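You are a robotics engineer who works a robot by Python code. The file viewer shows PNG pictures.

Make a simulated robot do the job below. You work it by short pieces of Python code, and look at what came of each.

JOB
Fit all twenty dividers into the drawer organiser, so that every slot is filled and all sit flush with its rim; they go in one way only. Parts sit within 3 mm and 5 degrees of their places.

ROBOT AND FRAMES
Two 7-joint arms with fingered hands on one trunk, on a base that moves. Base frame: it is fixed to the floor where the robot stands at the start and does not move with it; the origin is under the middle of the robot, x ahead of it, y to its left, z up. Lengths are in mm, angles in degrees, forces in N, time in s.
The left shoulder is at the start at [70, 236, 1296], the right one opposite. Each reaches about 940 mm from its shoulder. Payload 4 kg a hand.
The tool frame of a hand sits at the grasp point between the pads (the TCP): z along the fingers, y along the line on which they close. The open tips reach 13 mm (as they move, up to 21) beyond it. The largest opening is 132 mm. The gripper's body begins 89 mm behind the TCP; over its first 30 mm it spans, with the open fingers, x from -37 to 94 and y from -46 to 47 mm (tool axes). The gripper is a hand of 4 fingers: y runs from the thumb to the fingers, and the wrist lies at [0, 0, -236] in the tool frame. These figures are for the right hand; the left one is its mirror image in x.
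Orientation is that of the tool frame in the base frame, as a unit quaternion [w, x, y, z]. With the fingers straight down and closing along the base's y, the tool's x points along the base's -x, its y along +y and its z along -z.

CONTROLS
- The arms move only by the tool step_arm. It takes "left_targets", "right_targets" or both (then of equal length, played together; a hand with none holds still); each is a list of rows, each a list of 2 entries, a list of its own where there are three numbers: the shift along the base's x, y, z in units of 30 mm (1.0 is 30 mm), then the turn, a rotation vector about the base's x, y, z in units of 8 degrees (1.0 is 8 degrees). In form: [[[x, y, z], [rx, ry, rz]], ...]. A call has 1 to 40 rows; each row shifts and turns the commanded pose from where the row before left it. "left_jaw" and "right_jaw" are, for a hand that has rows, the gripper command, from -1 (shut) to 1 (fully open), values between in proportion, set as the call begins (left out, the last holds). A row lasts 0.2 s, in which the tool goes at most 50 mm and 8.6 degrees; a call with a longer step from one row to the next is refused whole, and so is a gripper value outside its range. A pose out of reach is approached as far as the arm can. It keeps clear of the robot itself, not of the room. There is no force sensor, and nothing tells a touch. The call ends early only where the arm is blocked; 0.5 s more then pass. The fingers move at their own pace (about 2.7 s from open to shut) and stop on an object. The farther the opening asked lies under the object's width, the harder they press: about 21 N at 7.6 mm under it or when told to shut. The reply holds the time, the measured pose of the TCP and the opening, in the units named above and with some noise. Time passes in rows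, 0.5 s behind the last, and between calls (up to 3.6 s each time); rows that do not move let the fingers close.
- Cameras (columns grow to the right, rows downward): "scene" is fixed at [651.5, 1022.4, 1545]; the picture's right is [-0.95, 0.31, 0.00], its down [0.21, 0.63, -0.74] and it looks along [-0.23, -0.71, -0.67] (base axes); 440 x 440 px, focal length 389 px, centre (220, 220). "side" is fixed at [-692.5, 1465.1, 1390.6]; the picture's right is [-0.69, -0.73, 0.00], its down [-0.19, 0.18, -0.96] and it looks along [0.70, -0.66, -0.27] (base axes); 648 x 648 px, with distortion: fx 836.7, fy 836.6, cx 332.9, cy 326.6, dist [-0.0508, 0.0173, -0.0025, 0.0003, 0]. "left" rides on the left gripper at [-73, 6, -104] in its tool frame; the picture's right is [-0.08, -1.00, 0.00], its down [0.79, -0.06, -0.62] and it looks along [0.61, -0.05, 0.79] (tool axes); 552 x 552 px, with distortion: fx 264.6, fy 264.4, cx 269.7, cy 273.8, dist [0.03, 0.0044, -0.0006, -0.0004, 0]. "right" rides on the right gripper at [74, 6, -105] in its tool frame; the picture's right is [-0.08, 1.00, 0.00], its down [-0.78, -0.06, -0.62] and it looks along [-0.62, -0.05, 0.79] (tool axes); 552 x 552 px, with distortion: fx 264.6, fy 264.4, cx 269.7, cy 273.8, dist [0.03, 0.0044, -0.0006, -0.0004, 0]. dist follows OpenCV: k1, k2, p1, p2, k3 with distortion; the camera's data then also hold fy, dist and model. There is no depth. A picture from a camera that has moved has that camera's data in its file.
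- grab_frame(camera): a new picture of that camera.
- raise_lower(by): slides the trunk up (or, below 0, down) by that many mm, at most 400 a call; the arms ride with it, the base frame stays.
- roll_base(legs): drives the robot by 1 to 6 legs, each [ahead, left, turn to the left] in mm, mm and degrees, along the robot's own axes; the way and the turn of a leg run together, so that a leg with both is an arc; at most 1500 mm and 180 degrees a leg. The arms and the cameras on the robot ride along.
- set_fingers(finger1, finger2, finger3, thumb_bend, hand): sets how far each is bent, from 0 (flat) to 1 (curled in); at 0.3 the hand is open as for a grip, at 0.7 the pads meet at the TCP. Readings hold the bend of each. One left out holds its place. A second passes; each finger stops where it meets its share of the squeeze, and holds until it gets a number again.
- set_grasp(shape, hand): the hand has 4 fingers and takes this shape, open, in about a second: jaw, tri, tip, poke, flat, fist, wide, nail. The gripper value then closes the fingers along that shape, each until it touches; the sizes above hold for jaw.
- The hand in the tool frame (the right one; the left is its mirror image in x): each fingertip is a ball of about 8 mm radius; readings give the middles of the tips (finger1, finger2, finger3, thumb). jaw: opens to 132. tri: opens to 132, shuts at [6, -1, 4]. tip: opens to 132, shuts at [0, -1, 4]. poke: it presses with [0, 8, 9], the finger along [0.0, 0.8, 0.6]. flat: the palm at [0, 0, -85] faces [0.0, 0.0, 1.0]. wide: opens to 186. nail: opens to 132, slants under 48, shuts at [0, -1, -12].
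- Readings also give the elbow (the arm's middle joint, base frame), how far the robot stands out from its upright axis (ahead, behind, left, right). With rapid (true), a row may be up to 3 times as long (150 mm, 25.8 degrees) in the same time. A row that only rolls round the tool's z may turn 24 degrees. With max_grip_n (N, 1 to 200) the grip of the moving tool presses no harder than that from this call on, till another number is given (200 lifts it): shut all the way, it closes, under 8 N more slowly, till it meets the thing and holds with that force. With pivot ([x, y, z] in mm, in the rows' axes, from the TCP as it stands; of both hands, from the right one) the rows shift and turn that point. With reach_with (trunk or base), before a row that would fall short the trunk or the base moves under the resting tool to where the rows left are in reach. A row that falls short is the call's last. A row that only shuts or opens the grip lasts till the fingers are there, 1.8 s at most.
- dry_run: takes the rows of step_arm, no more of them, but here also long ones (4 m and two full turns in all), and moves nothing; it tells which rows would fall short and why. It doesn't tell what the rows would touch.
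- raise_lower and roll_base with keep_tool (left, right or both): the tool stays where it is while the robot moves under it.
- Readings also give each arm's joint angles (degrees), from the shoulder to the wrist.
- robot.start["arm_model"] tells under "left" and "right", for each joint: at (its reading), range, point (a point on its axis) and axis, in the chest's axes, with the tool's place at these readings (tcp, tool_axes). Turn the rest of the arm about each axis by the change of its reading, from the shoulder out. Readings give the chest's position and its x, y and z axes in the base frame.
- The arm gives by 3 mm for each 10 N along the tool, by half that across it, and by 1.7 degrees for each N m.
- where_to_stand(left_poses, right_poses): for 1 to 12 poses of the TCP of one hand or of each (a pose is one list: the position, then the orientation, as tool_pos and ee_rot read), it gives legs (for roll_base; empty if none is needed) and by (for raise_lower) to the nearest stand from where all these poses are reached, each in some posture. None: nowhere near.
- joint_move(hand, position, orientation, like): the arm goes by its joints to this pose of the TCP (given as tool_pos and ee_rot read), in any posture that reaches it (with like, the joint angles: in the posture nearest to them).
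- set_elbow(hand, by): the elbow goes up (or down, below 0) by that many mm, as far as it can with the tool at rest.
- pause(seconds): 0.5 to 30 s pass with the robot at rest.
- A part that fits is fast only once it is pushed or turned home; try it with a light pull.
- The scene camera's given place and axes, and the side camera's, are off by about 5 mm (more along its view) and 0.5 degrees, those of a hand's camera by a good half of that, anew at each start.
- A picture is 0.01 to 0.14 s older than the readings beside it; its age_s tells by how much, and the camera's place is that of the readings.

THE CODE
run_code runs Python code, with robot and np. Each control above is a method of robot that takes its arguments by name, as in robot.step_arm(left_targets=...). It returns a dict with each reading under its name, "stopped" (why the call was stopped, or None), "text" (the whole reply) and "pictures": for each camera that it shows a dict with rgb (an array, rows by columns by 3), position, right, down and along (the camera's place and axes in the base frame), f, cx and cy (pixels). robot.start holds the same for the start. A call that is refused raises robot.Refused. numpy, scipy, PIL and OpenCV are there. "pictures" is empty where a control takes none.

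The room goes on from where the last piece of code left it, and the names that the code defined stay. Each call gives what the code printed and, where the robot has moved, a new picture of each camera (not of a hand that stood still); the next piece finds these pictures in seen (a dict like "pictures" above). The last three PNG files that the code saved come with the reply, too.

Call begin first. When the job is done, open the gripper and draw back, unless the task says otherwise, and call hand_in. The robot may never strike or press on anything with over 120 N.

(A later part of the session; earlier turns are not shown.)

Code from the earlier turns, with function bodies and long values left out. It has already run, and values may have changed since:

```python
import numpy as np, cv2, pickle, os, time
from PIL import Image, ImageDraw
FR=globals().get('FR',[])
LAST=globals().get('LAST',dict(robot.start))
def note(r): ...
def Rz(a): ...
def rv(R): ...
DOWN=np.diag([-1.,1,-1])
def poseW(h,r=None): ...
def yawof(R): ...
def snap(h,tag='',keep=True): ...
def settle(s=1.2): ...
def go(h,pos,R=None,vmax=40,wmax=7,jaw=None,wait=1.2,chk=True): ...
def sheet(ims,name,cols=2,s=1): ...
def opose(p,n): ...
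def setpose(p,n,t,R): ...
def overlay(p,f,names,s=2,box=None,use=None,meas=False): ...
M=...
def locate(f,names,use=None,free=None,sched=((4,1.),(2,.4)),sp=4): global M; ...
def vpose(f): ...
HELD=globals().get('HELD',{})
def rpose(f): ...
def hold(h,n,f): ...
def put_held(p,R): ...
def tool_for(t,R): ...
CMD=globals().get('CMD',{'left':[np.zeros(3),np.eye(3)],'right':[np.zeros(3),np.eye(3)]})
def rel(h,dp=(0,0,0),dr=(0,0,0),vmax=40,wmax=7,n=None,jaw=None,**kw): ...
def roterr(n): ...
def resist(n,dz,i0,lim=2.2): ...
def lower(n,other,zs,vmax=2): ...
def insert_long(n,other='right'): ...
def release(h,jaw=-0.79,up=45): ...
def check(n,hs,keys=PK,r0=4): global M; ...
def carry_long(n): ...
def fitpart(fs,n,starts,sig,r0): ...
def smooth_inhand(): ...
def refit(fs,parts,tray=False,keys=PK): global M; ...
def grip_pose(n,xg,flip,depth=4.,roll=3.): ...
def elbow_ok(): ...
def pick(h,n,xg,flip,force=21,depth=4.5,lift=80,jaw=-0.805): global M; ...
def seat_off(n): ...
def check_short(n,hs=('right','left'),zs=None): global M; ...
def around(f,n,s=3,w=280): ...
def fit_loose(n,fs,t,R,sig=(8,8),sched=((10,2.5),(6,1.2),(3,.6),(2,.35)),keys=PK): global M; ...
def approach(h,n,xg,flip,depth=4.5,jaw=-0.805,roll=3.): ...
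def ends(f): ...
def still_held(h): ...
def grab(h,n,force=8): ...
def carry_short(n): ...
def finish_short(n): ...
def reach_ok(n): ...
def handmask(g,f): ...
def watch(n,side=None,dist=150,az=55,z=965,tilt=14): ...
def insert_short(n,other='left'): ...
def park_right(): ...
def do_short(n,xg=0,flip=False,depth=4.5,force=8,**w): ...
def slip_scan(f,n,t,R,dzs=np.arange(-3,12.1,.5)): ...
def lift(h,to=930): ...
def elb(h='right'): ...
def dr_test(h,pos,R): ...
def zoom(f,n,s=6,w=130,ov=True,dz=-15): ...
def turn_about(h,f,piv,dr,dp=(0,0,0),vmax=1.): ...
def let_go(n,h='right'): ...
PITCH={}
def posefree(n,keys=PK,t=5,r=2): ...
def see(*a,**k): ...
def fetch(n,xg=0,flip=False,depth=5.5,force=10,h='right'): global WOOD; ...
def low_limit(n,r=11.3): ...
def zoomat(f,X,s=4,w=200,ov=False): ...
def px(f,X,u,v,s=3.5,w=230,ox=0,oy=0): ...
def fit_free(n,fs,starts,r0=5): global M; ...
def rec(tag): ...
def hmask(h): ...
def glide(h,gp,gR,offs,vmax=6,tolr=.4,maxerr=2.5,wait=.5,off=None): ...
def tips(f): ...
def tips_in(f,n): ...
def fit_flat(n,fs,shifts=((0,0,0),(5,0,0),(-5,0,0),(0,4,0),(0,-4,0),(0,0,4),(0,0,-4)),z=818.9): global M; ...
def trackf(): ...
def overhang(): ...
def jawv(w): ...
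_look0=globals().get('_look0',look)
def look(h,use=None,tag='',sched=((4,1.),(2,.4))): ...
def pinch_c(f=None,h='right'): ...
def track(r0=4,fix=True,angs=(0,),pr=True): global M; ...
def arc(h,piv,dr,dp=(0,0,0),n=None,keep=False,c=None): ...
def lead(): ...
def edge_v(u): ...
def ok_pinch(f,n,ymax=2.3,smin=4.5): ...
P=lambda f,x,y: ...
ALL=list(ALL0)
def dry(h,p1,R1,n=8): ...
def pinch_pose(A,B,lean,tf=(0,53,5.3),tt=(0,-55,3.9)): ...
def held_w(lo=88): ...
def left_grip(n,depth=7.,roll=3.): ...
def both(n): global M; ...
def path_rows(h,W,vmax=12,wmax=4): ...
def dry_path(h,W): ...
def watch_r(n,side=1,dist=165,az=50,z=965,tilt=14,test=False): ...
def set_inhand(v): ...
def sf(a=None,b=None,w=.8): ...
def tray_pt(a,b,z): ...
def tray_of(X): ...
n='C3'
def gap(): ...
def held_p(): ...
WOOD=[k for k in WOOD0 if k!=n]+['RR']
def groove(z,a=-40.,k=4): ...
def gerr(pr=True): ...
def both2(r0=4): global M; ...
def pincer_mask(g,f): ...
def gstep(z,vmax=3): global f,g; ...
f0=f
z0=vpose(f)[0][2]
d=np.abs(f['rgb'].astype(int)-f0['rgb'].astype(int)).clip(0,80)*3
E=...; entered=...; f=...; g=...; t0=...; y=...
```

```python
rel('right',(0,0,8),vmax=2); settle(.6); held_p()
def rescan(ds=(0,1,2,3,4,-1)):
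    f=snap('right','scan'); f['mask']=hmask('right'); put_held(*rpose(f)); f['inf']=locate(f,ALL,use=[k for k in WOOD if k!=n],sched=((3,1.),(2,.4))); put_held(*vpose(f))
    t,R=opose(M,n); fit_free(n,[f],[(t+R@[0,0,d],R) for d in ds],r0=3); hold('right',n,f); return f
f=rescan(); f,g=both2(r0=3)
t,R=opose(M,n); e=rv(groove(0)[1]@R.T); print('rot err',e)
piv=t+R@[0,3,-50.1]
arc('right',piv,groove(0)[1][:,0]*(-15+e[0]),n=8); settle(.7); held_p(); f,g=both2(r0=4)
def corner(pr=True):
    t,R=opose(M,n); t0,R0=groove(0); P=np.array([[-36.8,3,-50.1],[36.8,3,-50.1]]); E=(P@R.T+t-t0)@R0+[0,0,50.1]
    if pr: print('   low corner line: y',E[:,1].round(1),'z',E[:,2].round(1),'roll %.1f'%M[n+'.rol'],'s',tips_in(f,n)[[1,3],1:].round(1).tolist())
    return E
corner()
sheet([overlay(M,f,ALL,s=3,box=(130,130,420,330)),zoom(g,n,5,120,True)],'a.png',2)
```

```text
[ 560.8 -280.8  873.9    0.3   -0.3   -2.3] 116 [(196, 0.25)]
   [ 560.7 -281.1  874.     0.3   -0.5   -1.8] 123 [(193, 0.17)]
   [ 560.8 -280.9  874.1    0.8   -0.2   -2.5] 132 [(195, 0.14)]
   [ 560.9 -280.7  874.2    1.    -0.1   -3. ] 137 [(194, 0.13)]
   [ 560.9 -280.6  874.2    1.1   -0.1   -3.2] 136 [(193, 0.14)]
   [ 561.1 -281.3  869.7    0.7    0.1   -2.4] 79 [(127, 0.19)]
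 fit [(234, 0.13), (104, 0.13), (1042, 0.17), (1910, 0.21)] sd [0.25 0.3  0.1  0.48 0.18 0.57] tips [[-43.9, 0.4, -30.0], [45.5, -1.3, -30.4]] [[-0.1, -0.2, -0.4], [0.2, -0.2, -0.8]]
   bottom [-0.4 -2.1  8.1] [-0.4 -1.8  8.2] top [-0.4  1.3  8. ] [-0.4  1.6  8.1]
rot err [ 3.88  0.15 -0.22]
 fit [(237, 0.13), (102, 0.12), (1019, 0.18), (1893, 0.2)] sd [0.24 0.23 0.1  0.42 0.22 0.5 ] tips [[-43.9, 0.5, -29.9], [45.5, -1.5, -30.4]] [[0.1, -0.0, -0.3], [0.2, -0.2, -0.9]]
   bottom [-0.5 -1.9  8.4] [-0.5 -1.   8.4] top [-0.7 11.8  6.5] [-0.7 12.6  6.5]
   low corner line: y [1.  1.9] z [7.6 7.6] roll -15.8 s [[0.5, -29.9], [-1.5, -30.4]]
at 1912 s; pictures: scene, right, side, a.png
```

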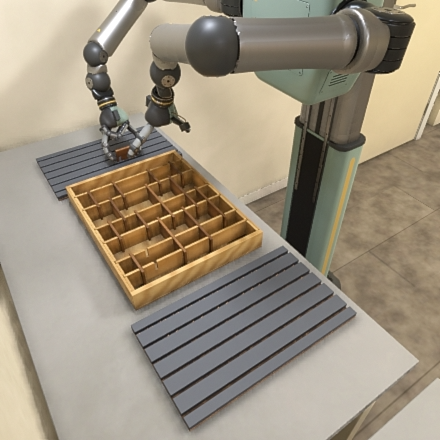

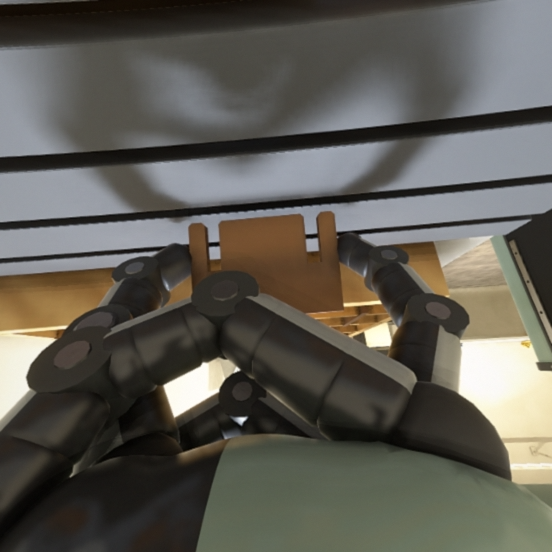

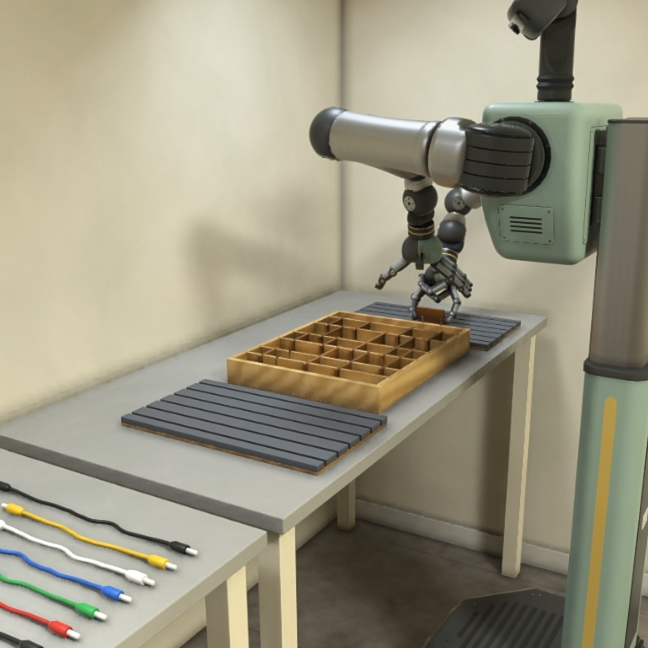

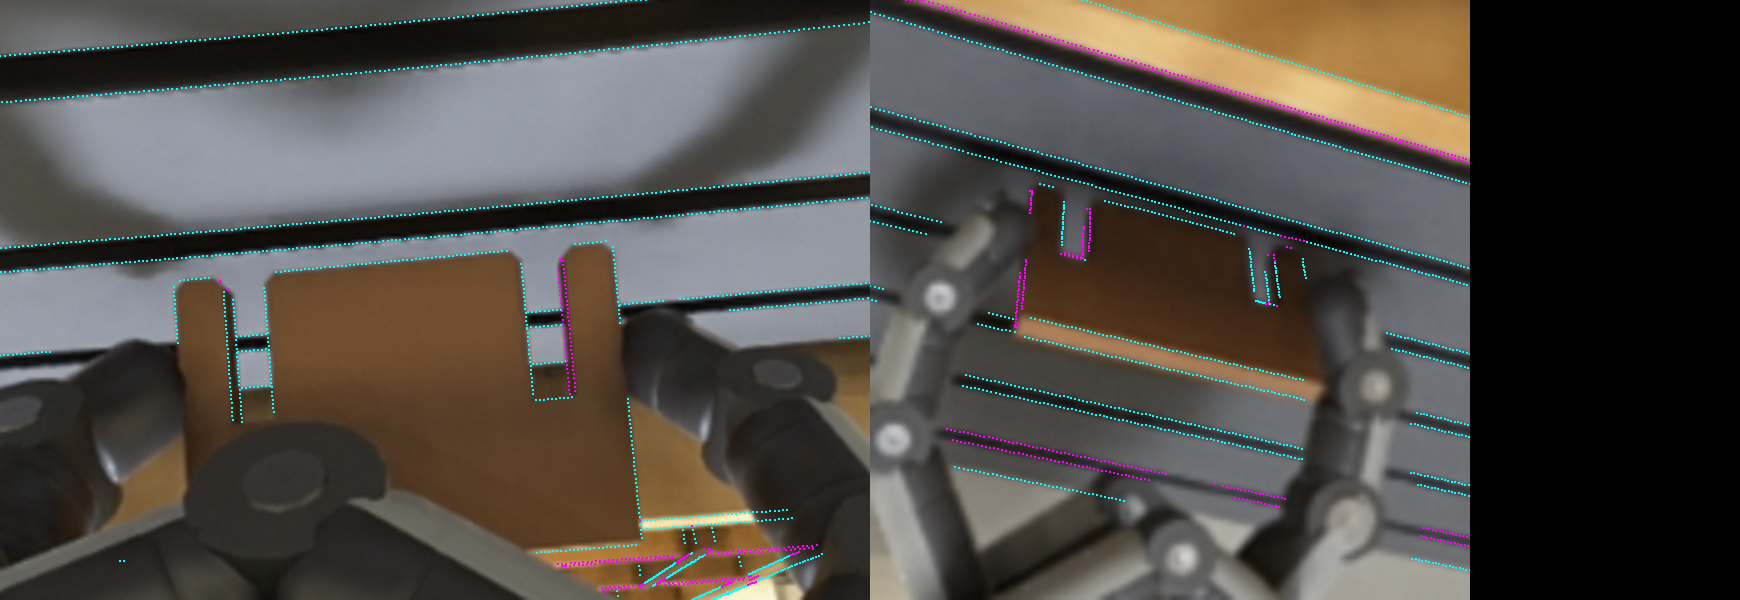

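```python
E=corner(False); t,R=opose(M,n); piv=t+R@[0,3,-50.1]
arc('right',piv,np.array([0,0,-.55]),dp=(0,1.6-E[:,1].mean(),2.0-E[:,2].mean()),n=3); settle(.6); held_p(); f,g=both2(r0=3); E=corner()
rel('right',(0,1.6-E[:,1].mean(),-1.1-E[:,2].mean()),vmax=1); settle(.6); held_p(); f,g=both2(r0=3); E=corner()
sheet([overlay(M,f,ALL,s=3,box=(130,130,420,330)),zoom(g,n,5,120,True)],'a.png',2)
```

```text
fit [(235, 0.14), (76, 0.17), (1011, 0.17), (1894, 0.2)] sd [0.25 0.27 0.12 0.48 0.24 0.55] tips [[-43.9, 0.4, -29.8], [45.5, -1.4, -30.3]] [[-0.1, -0.5, 0.1], [0.2, -0.2, -0.9]]
   bottom [-0.1 -0.8  3. ] [-0.1 -0.7  3.1] top [-0.1 12.8  1.1] [-0.1 12.9  1.2]
   low corner line: y [2.1 2.1] z [2.2 2.2] roll -15.7 s [[0.4, -29.8], [-1.4, -30.3]]
 fit [(191, 0.16), (89, 0.24), (949, 0.19), (1905, 0.21)] sd [0.3  0.31 0.16 0.53 0.27 0.57] tips [[-43.9, 0.7, -29.3], [45.4, -0.9, -29.5]] [[0.4, 0.3, -1.2], [0.2, -0.2, -0.9]]
   bottom [-0.7 -0.7 -1.3] [-0.7 -0.9 -1.4] top [-0.6 11.8 -2.9] [-0.6 11.7 -3. ]
   low corner line: y [2.2 2. ] z [-2.  -2.2] roll -14.5 s [[0.7, -29.3], [-0.9, -29.5]]
at 1915 s; pictures: scene, right, side, a.png
```

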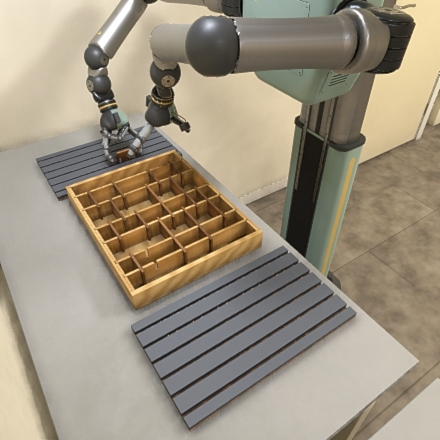

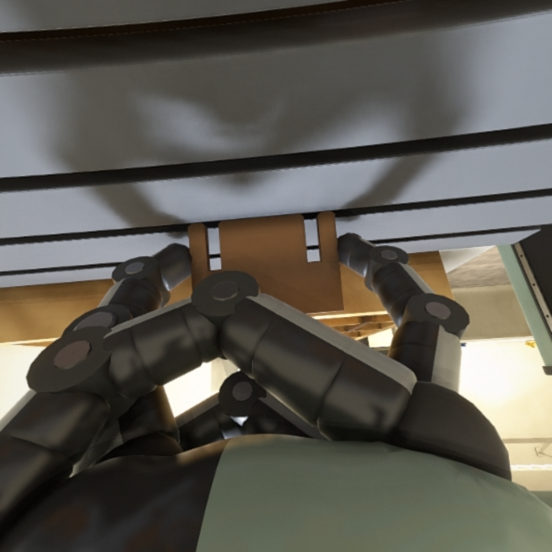

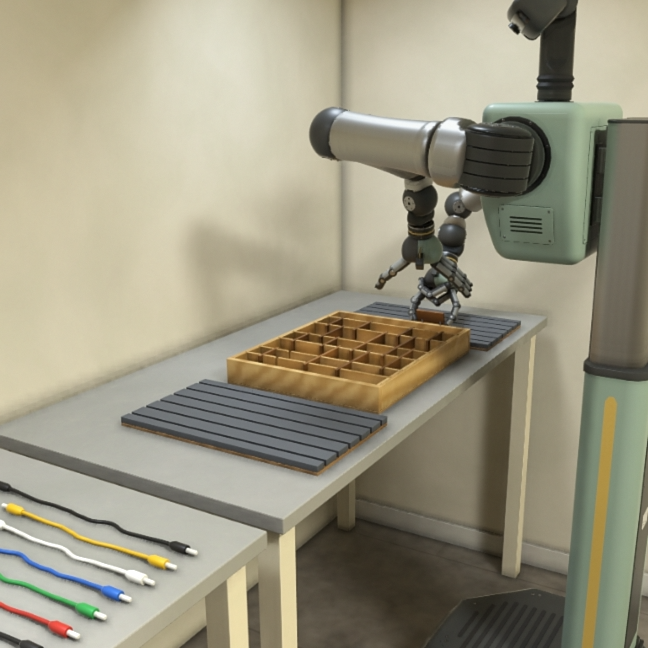

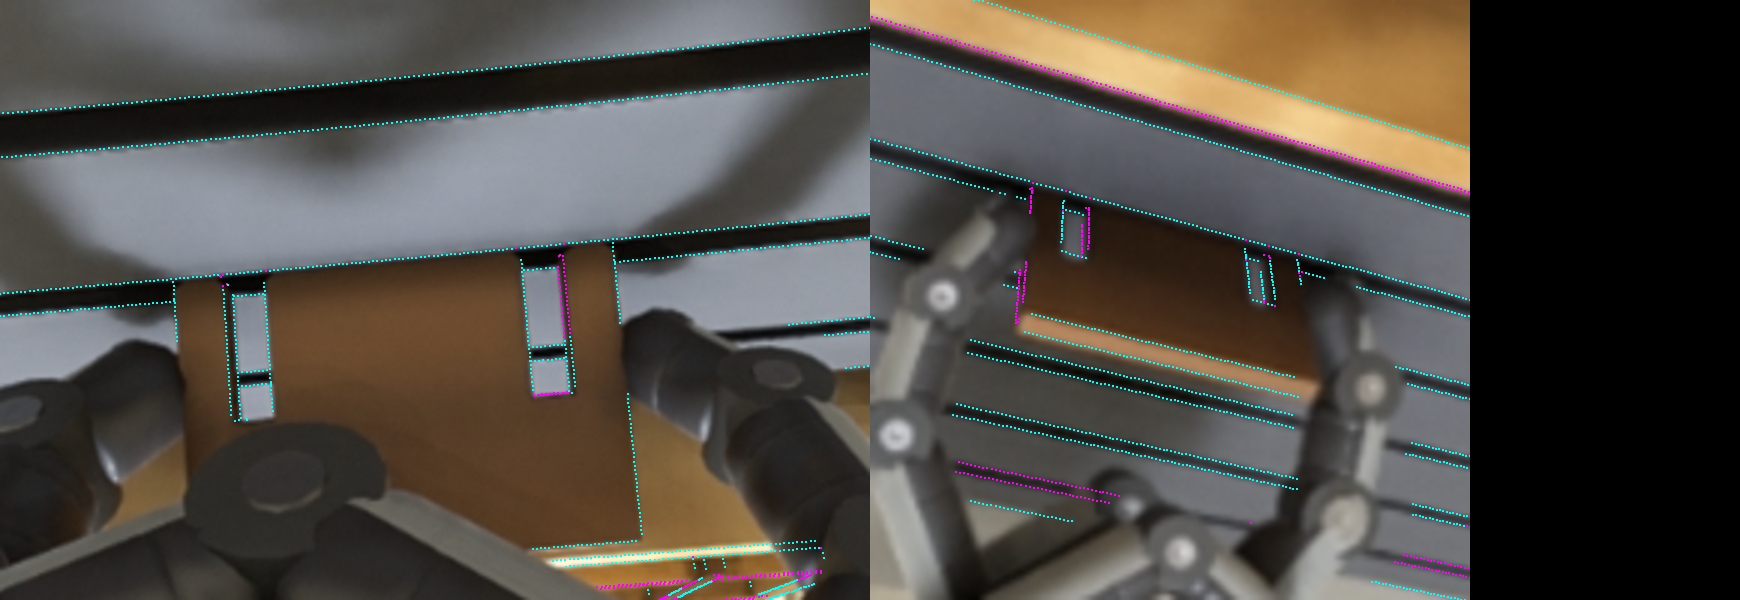

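```python
ax=groove(0)[1][:,0]
rel('right',(0,1.0,0),n=2)
for da,dz in((7.5,-1.5),(6,-2.)):
    t,R=opose(M,n); piv=t+R@[0,0,-49]; s0=tips_in(f,n)[[1,3],2].mean()
    arc('right',piv,ax*da,dp=(0,0,dz),n=6); settle(.6); held_p(); f=rescan((0,1.5,3)); f,g=both2(r0=3); E=corner()
    if tips_in(f,n)[[1,3],2].mean()<s0-1.2: raise RuntimeError('pushed back')
sheet([overlay(M,f,ALL,s=3,box=(130,130,420,330)),zoom(g,n,5,120,True)],'a.png',2)
```

```text
[ 560.7 -273.7  862.4    0.8   -0.    -7.3] 102 [(144, 0.15)]
   [ 560.7 -273.7  862.9    0.8   -0.    -7.2] 95 [(135, 0.14)]
   [ 560.7 -273.5  865.1    0.8    0.    -7. ] 97 [(173, 0.17)]
 fit [(164, 0.13), (90, 0.23), (883, 0.25), (1881, 0.21)] sd [0.32 0.66 0.53 0.58 0.28 0.93] tips [[-43.9, 0.5, -30.8], [45.5, -1.2, -31.0]] [[-1.0, 1.0, -1.5], [0.1, -0.2, -0.9]]
   bottom [-0.2  1.3 -1.6] [-0.2  1.2 -1.8] top [-0.1  7.5 -2. ] [-0.1  7.4 -2.1]
   low corner line: y [4.2 4.2] z [-2.  -2.1] roll -7.1 s [[0.5, -30.8], [-1.2, -31.0]]
Traceback (most recent call last):
  File "code159", line 6, in <module>
    if tips_in(f,n)[[1,3],2].mean()<s0-1.2: raise RuntimeError('pushed back')
                                            ^^^^^^^^^^^^^^^^^^^^^^^^^^^^^^^^^
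RuntimeError: pushed back
at 1918 s; pictures: scene, right, side
```

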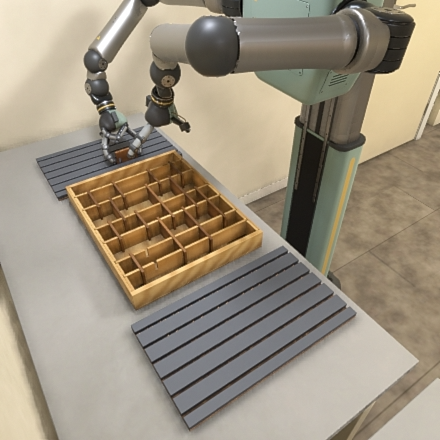

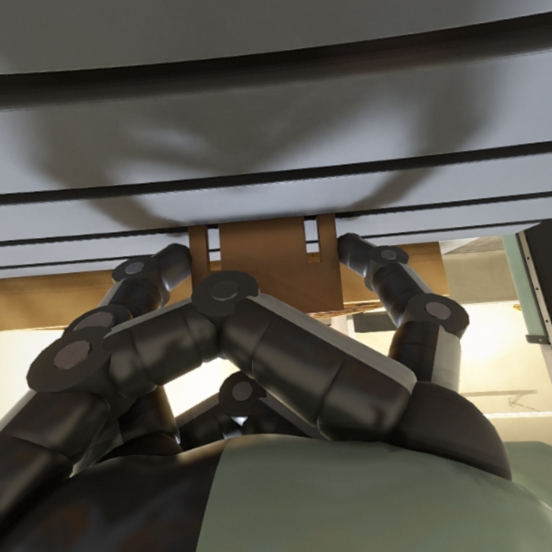

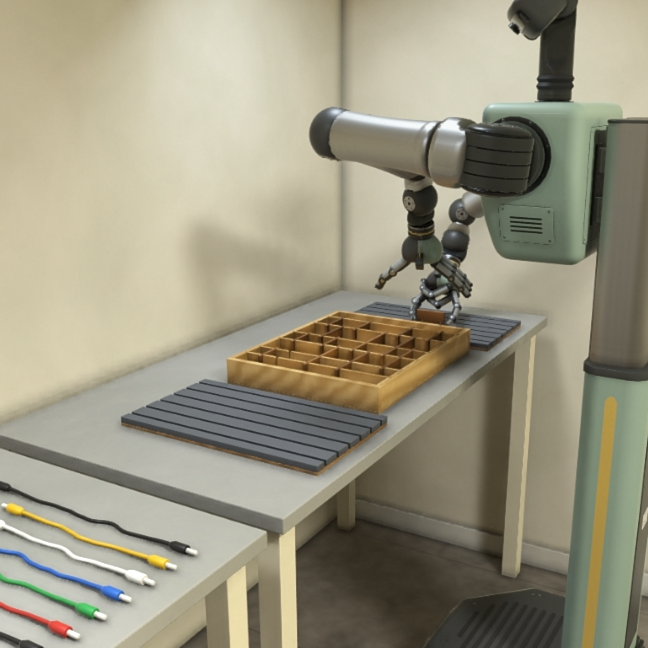

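```python
Rf=[x for x in FR[-12:] if x['cam']=='right']
print([(x['id'],x['tag'],x['rd']['clock']) for x in Rf])
def cz(x): 
    a=np.clip((x['rgb'].astype(float)/255)**.6*300,0,255).astype(np.uint8)
    im=Image.fromarray(a).crop((270,195,360,325)).resize((540,780),Image.BICUBIC); d=ImageDraw.Draw(im)
    for y in range(200,325,10): d.line([0,(y-195)*6,12,(y-195)*6],fill=(0,255,255)); d.text((14,(y-195)*6-5),str(y),fill=(0,255,255))
    return im
sheet([cz(x) for x in(Rf[-4],Rf[-3],Rf[-1])],'c.png',3)
```

```text
[(893, 'scan', 1908.9), (894, 'gr', 1908.9), (896, 'gr', 1911.5), (898, 'gr', 1913.2), (900, 'gr', 1914.7), (902, 'scan', 1917.5), (903, 'gr', 1917.5)]
at 1918 s; pictures: c.png
```

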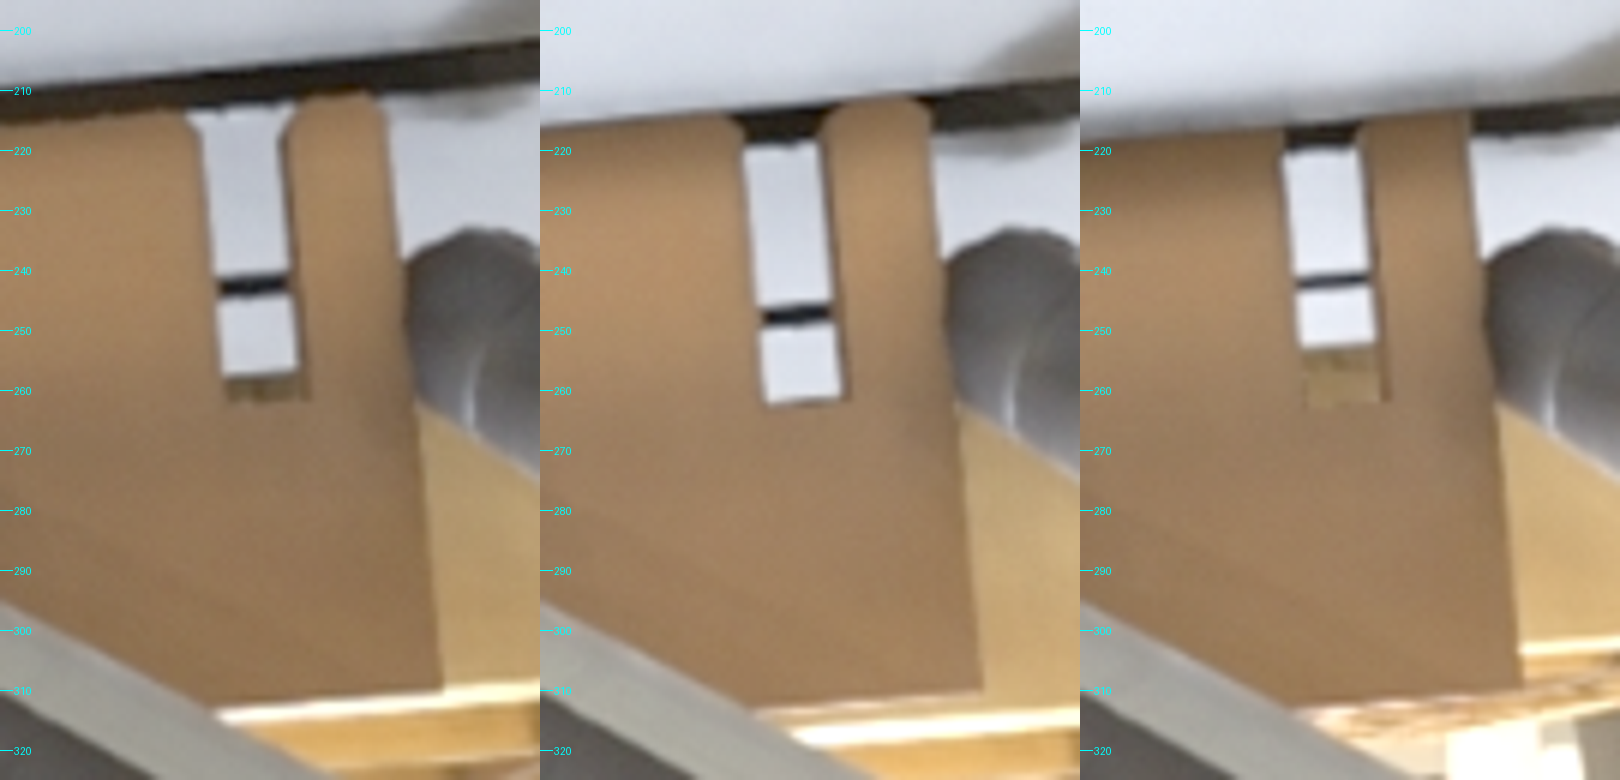

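```python
import inspect
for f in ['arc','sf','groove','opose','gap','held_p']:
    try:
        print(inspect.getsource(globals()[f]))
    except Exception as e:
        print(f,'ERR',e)
print(n, opose(M,n))
```

```text
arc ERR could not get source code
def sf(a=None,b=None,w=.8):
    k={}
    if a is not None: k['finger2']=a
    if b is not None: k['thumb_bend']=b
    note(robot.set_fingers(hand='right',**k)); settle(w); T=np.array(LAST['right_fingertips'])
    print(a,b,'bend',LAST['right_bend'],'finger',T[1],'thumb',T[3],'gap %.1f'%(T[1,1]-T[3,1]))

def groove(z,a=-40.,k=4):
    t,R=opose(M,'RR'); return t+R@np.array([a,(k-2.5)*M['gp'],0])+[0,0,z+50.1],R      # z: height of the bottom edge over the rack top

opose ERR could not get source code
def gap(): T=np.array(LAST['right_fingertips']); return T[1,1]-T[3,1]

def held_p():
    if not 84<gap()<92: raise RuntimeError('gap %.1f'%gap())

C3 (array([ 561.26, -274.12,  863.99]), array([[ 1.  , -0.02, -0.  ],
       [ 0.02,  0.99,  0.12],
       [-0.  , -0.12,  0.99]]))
at 1918 s; pictures: none, as the robot has not moved
```

```python
from PIL import Image
def raw(h='right'):
    r=robot.grab_frame(camera=h)
    return r['pictures'][h]['rgb'].copy()
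a0=raw()
t,R=opose(M,n); print(t, poseW('right')[0], CMD['right'][0])
arc('right',t+R@np.array([0,0,-49.]),groove(0)[1][:,0]*6,dp=(0,0,-2),n=6); settle(.7)
a1=raw()
print(poseW('right')[0], gap())
Image.fromarray(np.hstack([a0[170:400,170:430],a1[170:400,170:430]])).resize((1560,690),Image.BICUBIC).save('cmp.png')
```

```text
[ 561.26 -274.12  863.99] [ 558.91 -281.03  838.  ] [ -21.73 -323.81 -138.67]
[ 559.01 -285.3   837.1 ] 89.3
at 1920 s; pictures: scene, right, side, cmp.png
```

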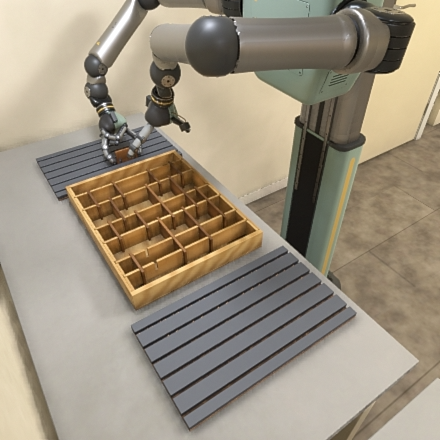

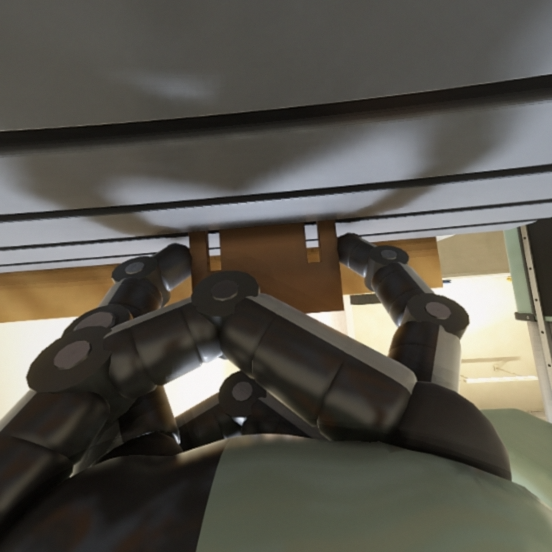

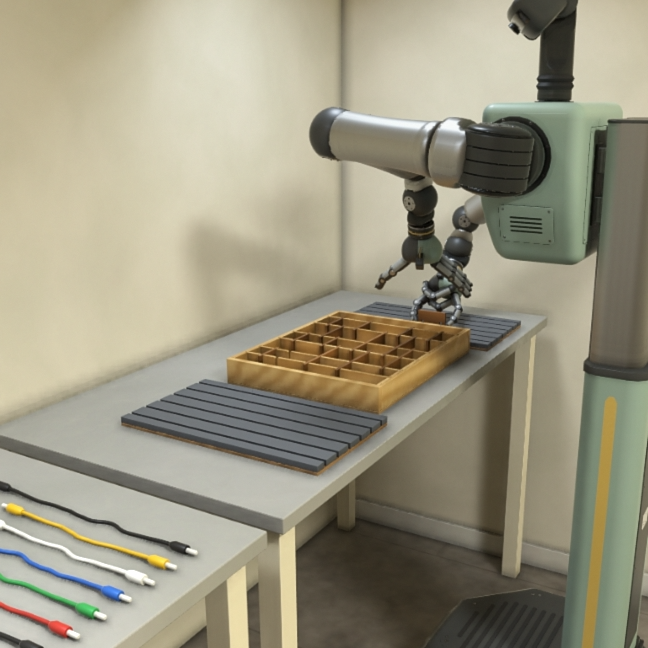

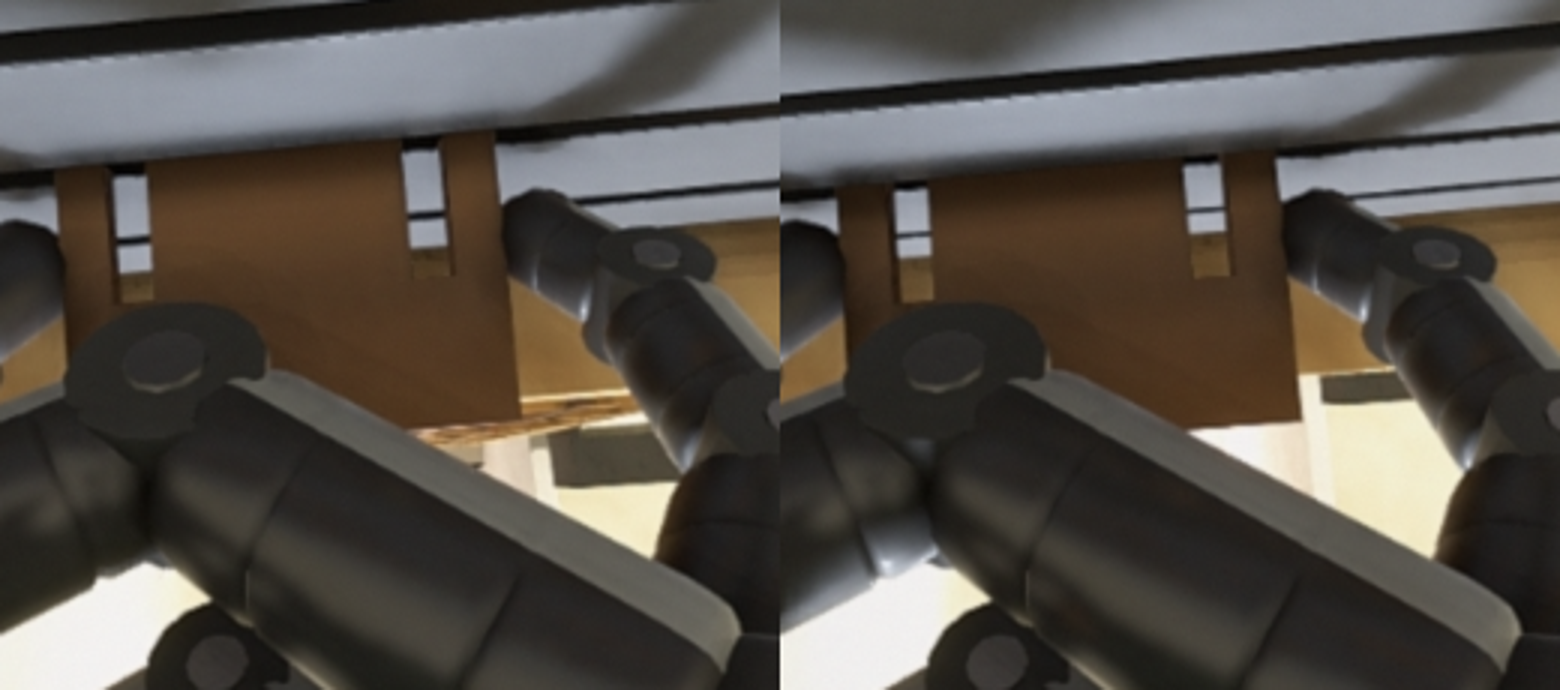

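```python
rel('right',(0,0,-2.2),vmax=1); settle(.7)
a2=raw()
print(poseW('right')[0], gap())
Image.fromarray(np.hstack([a1[170:400,170:430],a2[170:400,170:430]])).resize((1560,690),Image.BICUBIC).save('cmp.png')
```

```text
[ 559.26 -284.75  833.8 ] 89.3
at 1921 s; pictures: scene, side, cmp.png
```

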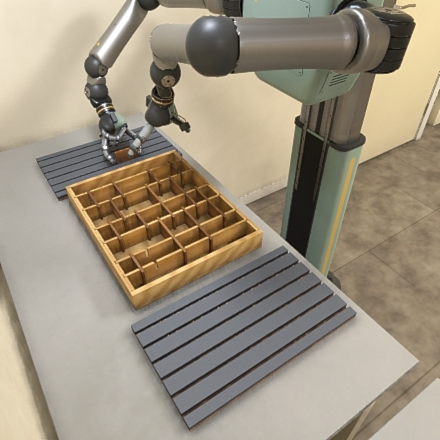

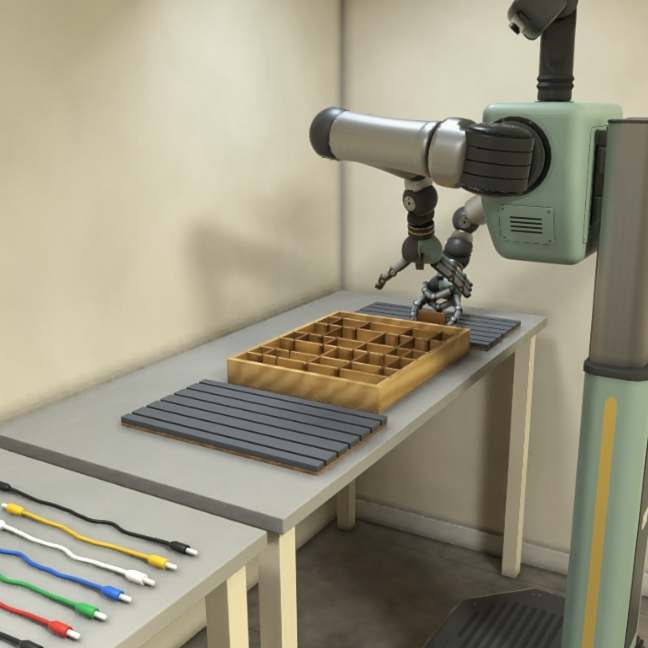

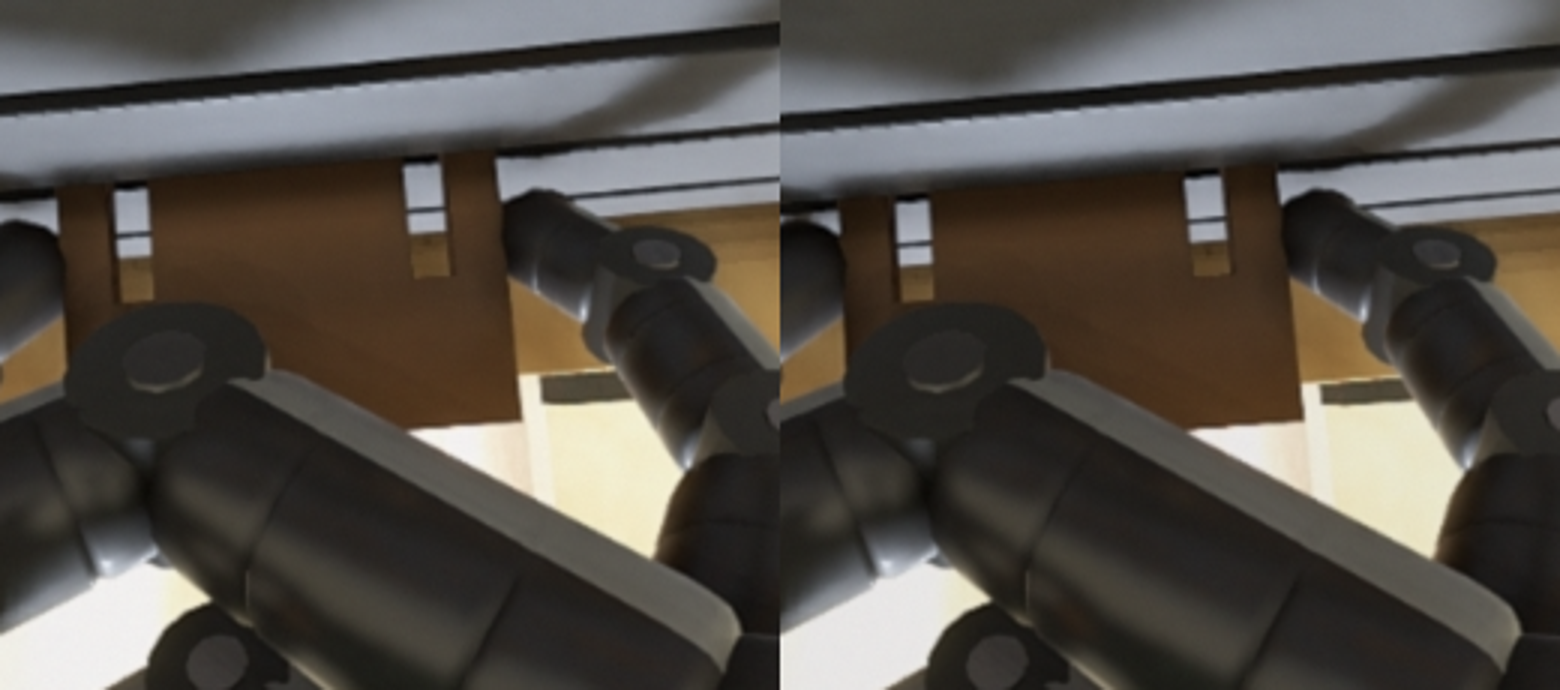

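```python
sf(.48,.37,1.0)
a3=raw()
print(poseW('right')[0], gap())
Image.fromarray(np.hstack([a2[170:400,170:430],a3[170:400,170:430]])).resize((1560,690),Image.BICUBIC).save('cmp.png')
```

```text
0.48 0.37 bend [1.0, 0.48, 1.0, 0.36] finger [ 0.  44.1  6.4] thumb [  0.2 -51.1   3.5] gap 95.2
[ 559.87 -284.4   833.6 ] 95.2
at 1923 s; pictures: scene, side, cmp.png
```

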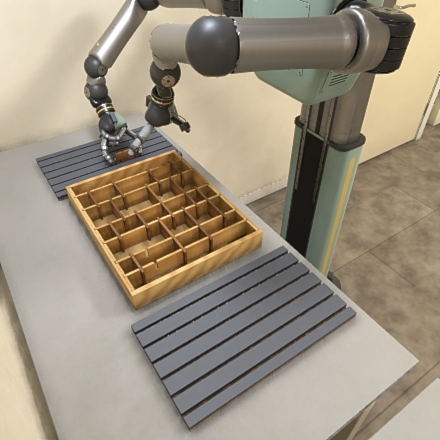

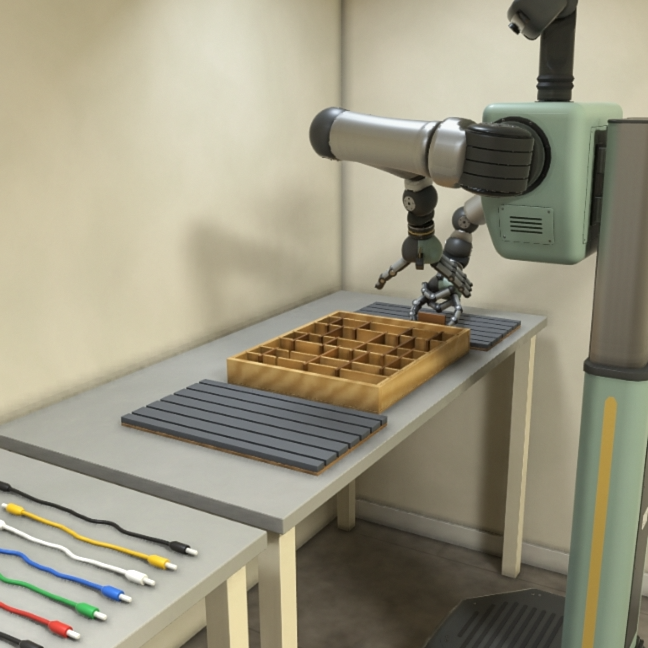

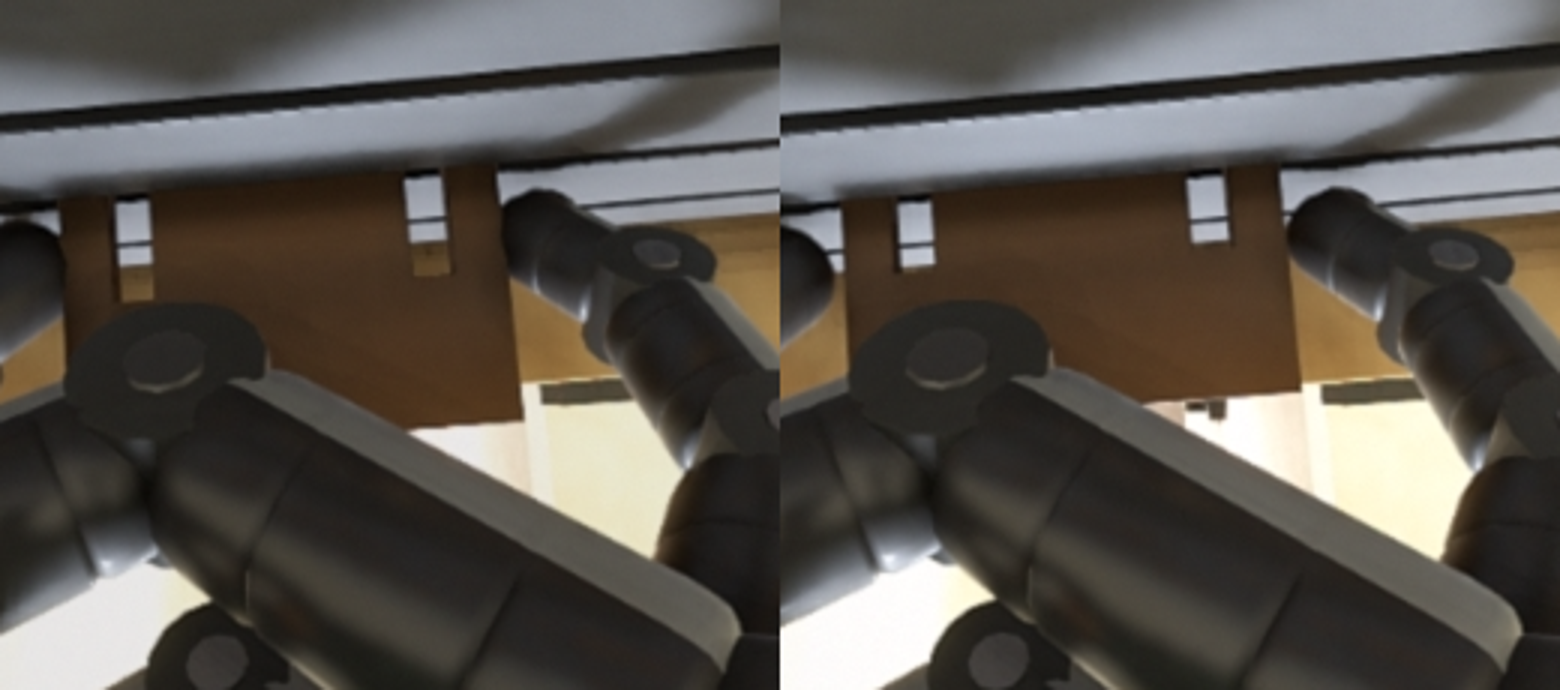

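```python
sf(.44,.33,.6)
rel('right',(0,0,6),vmax=2)
rel('right',(0,0,84),vmax=8); settle(.5)
print(poseW('right')[0], gap())
```

```text
0.44 0.33 bend [1.0, 0.44, 1.0, 0.34] finger [-0.3 50.5  5.1] thumb [  0.3 -62.8   3.3] gap 113.3
[ 558.59 -285.71  923.9 ] 119.2
at 1929 s; pictures: scene, right, side
```

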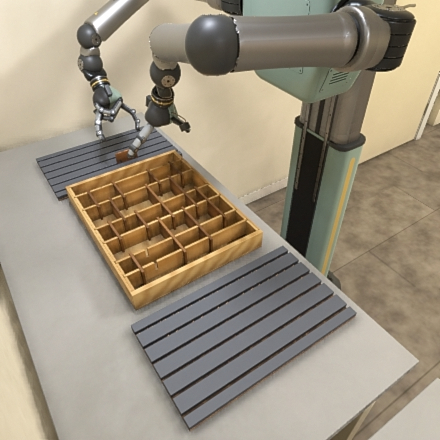

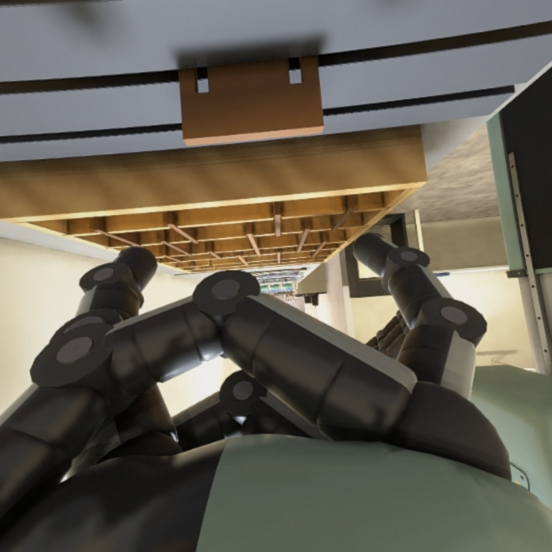

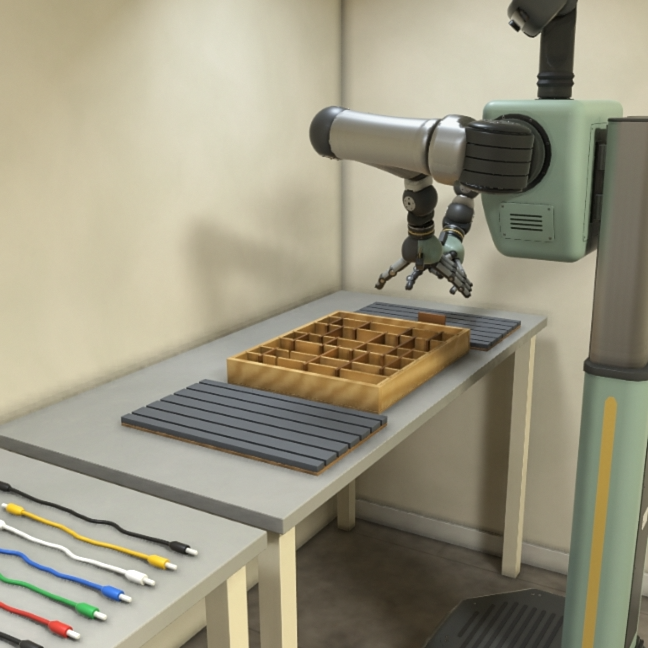

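```python
print(HELD)
HELD.pop('right',None); print(PITCH if 'PITCH' in globals() else None)
t,R=groove(-12); setpose(M,n,t,R); print(t)
rel('right',(0,0,20),vmax=10)
note(robot.set_grasp(shape='jaw',hand='right')); settle(.6)
p,R=poseW('right'); print(p,yawof(R))
go('right',np.array([570,-300,945.]),Rz(90)@DOWN,wait=.5)
f=snap('right','c3'); f['mask']=hmask('right')
print(f.keys())
```

```text
{'h': 'right', 'n': 'C3', 't': array([-22.81,  -1.26, -15.63]), 'R': array([[-0.01, -0.68, -0.74],
       [-1.  , -0.02,  0.02],
       [-0.03,  0.74, -0.68]])}
{'F2': np.float64(0.25497913654570514), 'E3': np.float64(0.2399556065886273), 'C3': np.float64(-0.05270778100547503), 'B2': np.float64(0.49469007256821795)}
[ 561.48 -281.58  854.08]
[ 558.72 -284.81  943.4 ] 91.90333579970759
dict_keys(['position', 'right', 'down', 'along', 'f', 'cx', 'cy', 'fy', 'dist', 'model', 'age_s', 'rgb', 'cam', 'tag', 'rd', 'id', 'mask'])
at 1933 s; pictures: scene, right, side
```

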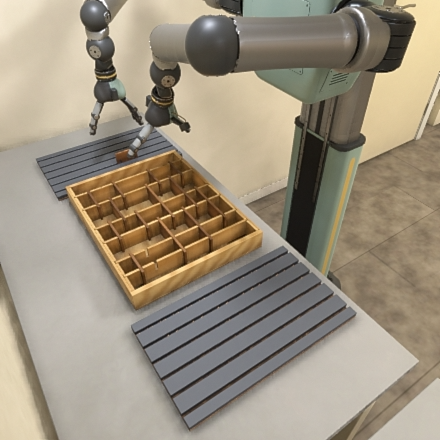

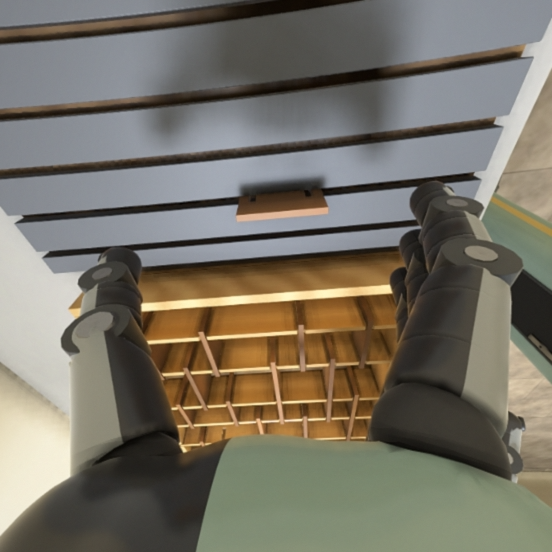

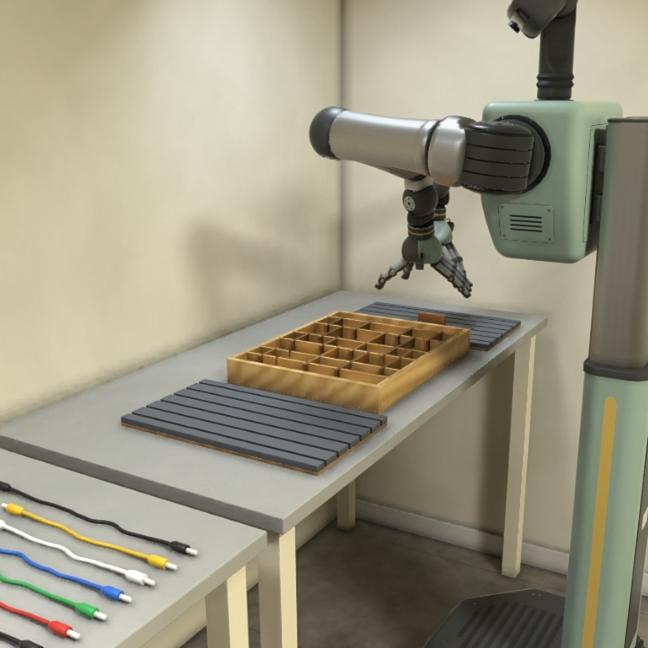

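```python
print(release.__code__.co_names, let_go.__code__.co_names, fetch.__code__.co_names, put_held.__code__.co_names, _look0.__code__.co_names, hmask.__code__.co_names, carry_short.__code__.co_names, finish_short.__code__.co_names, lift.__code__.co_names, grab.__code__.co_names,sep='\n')
HELD.clear(); PITCH.pop('C3',None)
t,R=groove(-12); setpose(M,n,t,R)
f['inf']=locate(f,ALL,use=[k for k in WOOD if k!=n],sched=((3,1.),(2,.4))); print(f['inf']['n'],f['inf']['med'],vpose(f)[0]-poseW('right')[0])
fit_free(n,[f],[(t,R)],r0=4)
print(opose(M,n))
zoom(f,n).save('z.png')
```

```text
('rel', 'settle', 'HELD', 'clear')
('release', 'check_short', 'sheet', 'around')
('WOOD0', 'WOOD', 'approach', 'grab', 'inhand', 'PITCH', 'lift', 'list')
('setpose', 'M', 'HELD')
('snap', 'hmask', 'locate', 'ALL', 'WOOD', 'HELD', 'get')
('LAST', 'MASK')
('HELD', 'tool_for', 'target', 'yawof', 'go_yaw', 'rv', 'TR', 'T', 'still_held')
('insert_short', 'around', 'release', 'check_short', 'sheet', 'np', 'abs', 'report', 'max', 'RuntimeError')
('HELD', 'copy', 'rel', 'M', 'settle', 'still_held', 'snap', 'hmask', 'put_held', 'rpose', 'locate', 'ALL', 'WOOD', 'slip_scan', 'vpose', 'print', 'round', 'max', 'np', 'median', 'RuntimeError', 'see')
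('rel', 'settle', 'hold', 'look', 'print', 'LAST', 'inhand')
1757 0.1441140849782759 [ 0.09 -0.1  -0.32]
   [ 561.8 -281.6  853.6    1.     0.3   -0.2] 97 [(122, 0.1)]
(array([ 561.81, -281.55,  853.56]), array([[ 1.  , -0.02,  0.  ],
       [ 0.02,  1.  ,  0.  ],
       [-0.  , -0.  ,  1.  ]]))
at 1933 s; pictures: z.png
```

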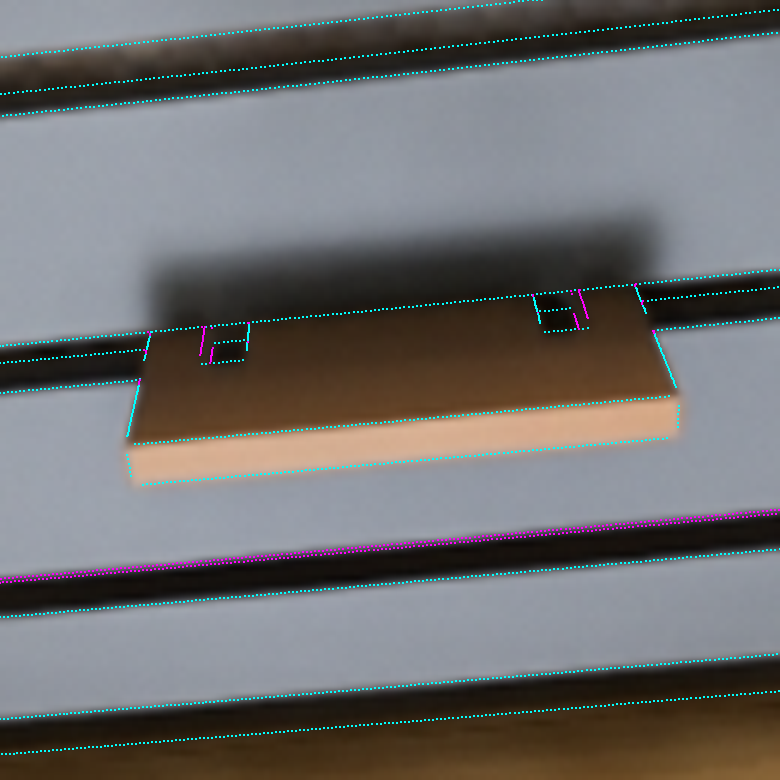

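```python
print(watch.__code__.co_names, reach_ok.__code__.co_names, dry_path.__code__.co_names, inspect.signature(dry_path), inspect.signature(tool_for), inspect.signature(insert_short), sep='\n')
p,R=poseW('left'); print(p,yawof(R))
rel('left',(0,60,15),vmax=20)
park_right(); settle(.5)
r=robot.roll_base(legs=[[0,0,20]]); note(r); print(r['stopped'], r['robot x, y, heading'], r['stands out'])
print(poseW('left')[0],poseW('right')[0], CMD['left'][0], CMD['right'][0])
```

```text
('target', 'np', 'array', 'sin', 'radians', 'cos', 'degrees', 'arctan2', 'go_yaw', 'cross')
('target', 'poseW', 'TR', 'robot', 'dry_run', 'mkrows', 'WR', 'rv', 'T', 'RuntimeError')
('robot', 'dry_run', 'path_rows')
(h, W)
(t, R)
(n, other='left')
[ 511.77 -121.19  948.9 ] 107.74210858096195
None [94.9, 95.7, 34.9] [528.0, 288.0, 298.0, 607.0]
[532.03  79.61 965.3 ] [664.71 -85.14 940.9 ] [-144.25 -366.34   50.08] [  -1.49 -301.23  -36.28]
at 1939 s; pictures: scene, right, left, side
```

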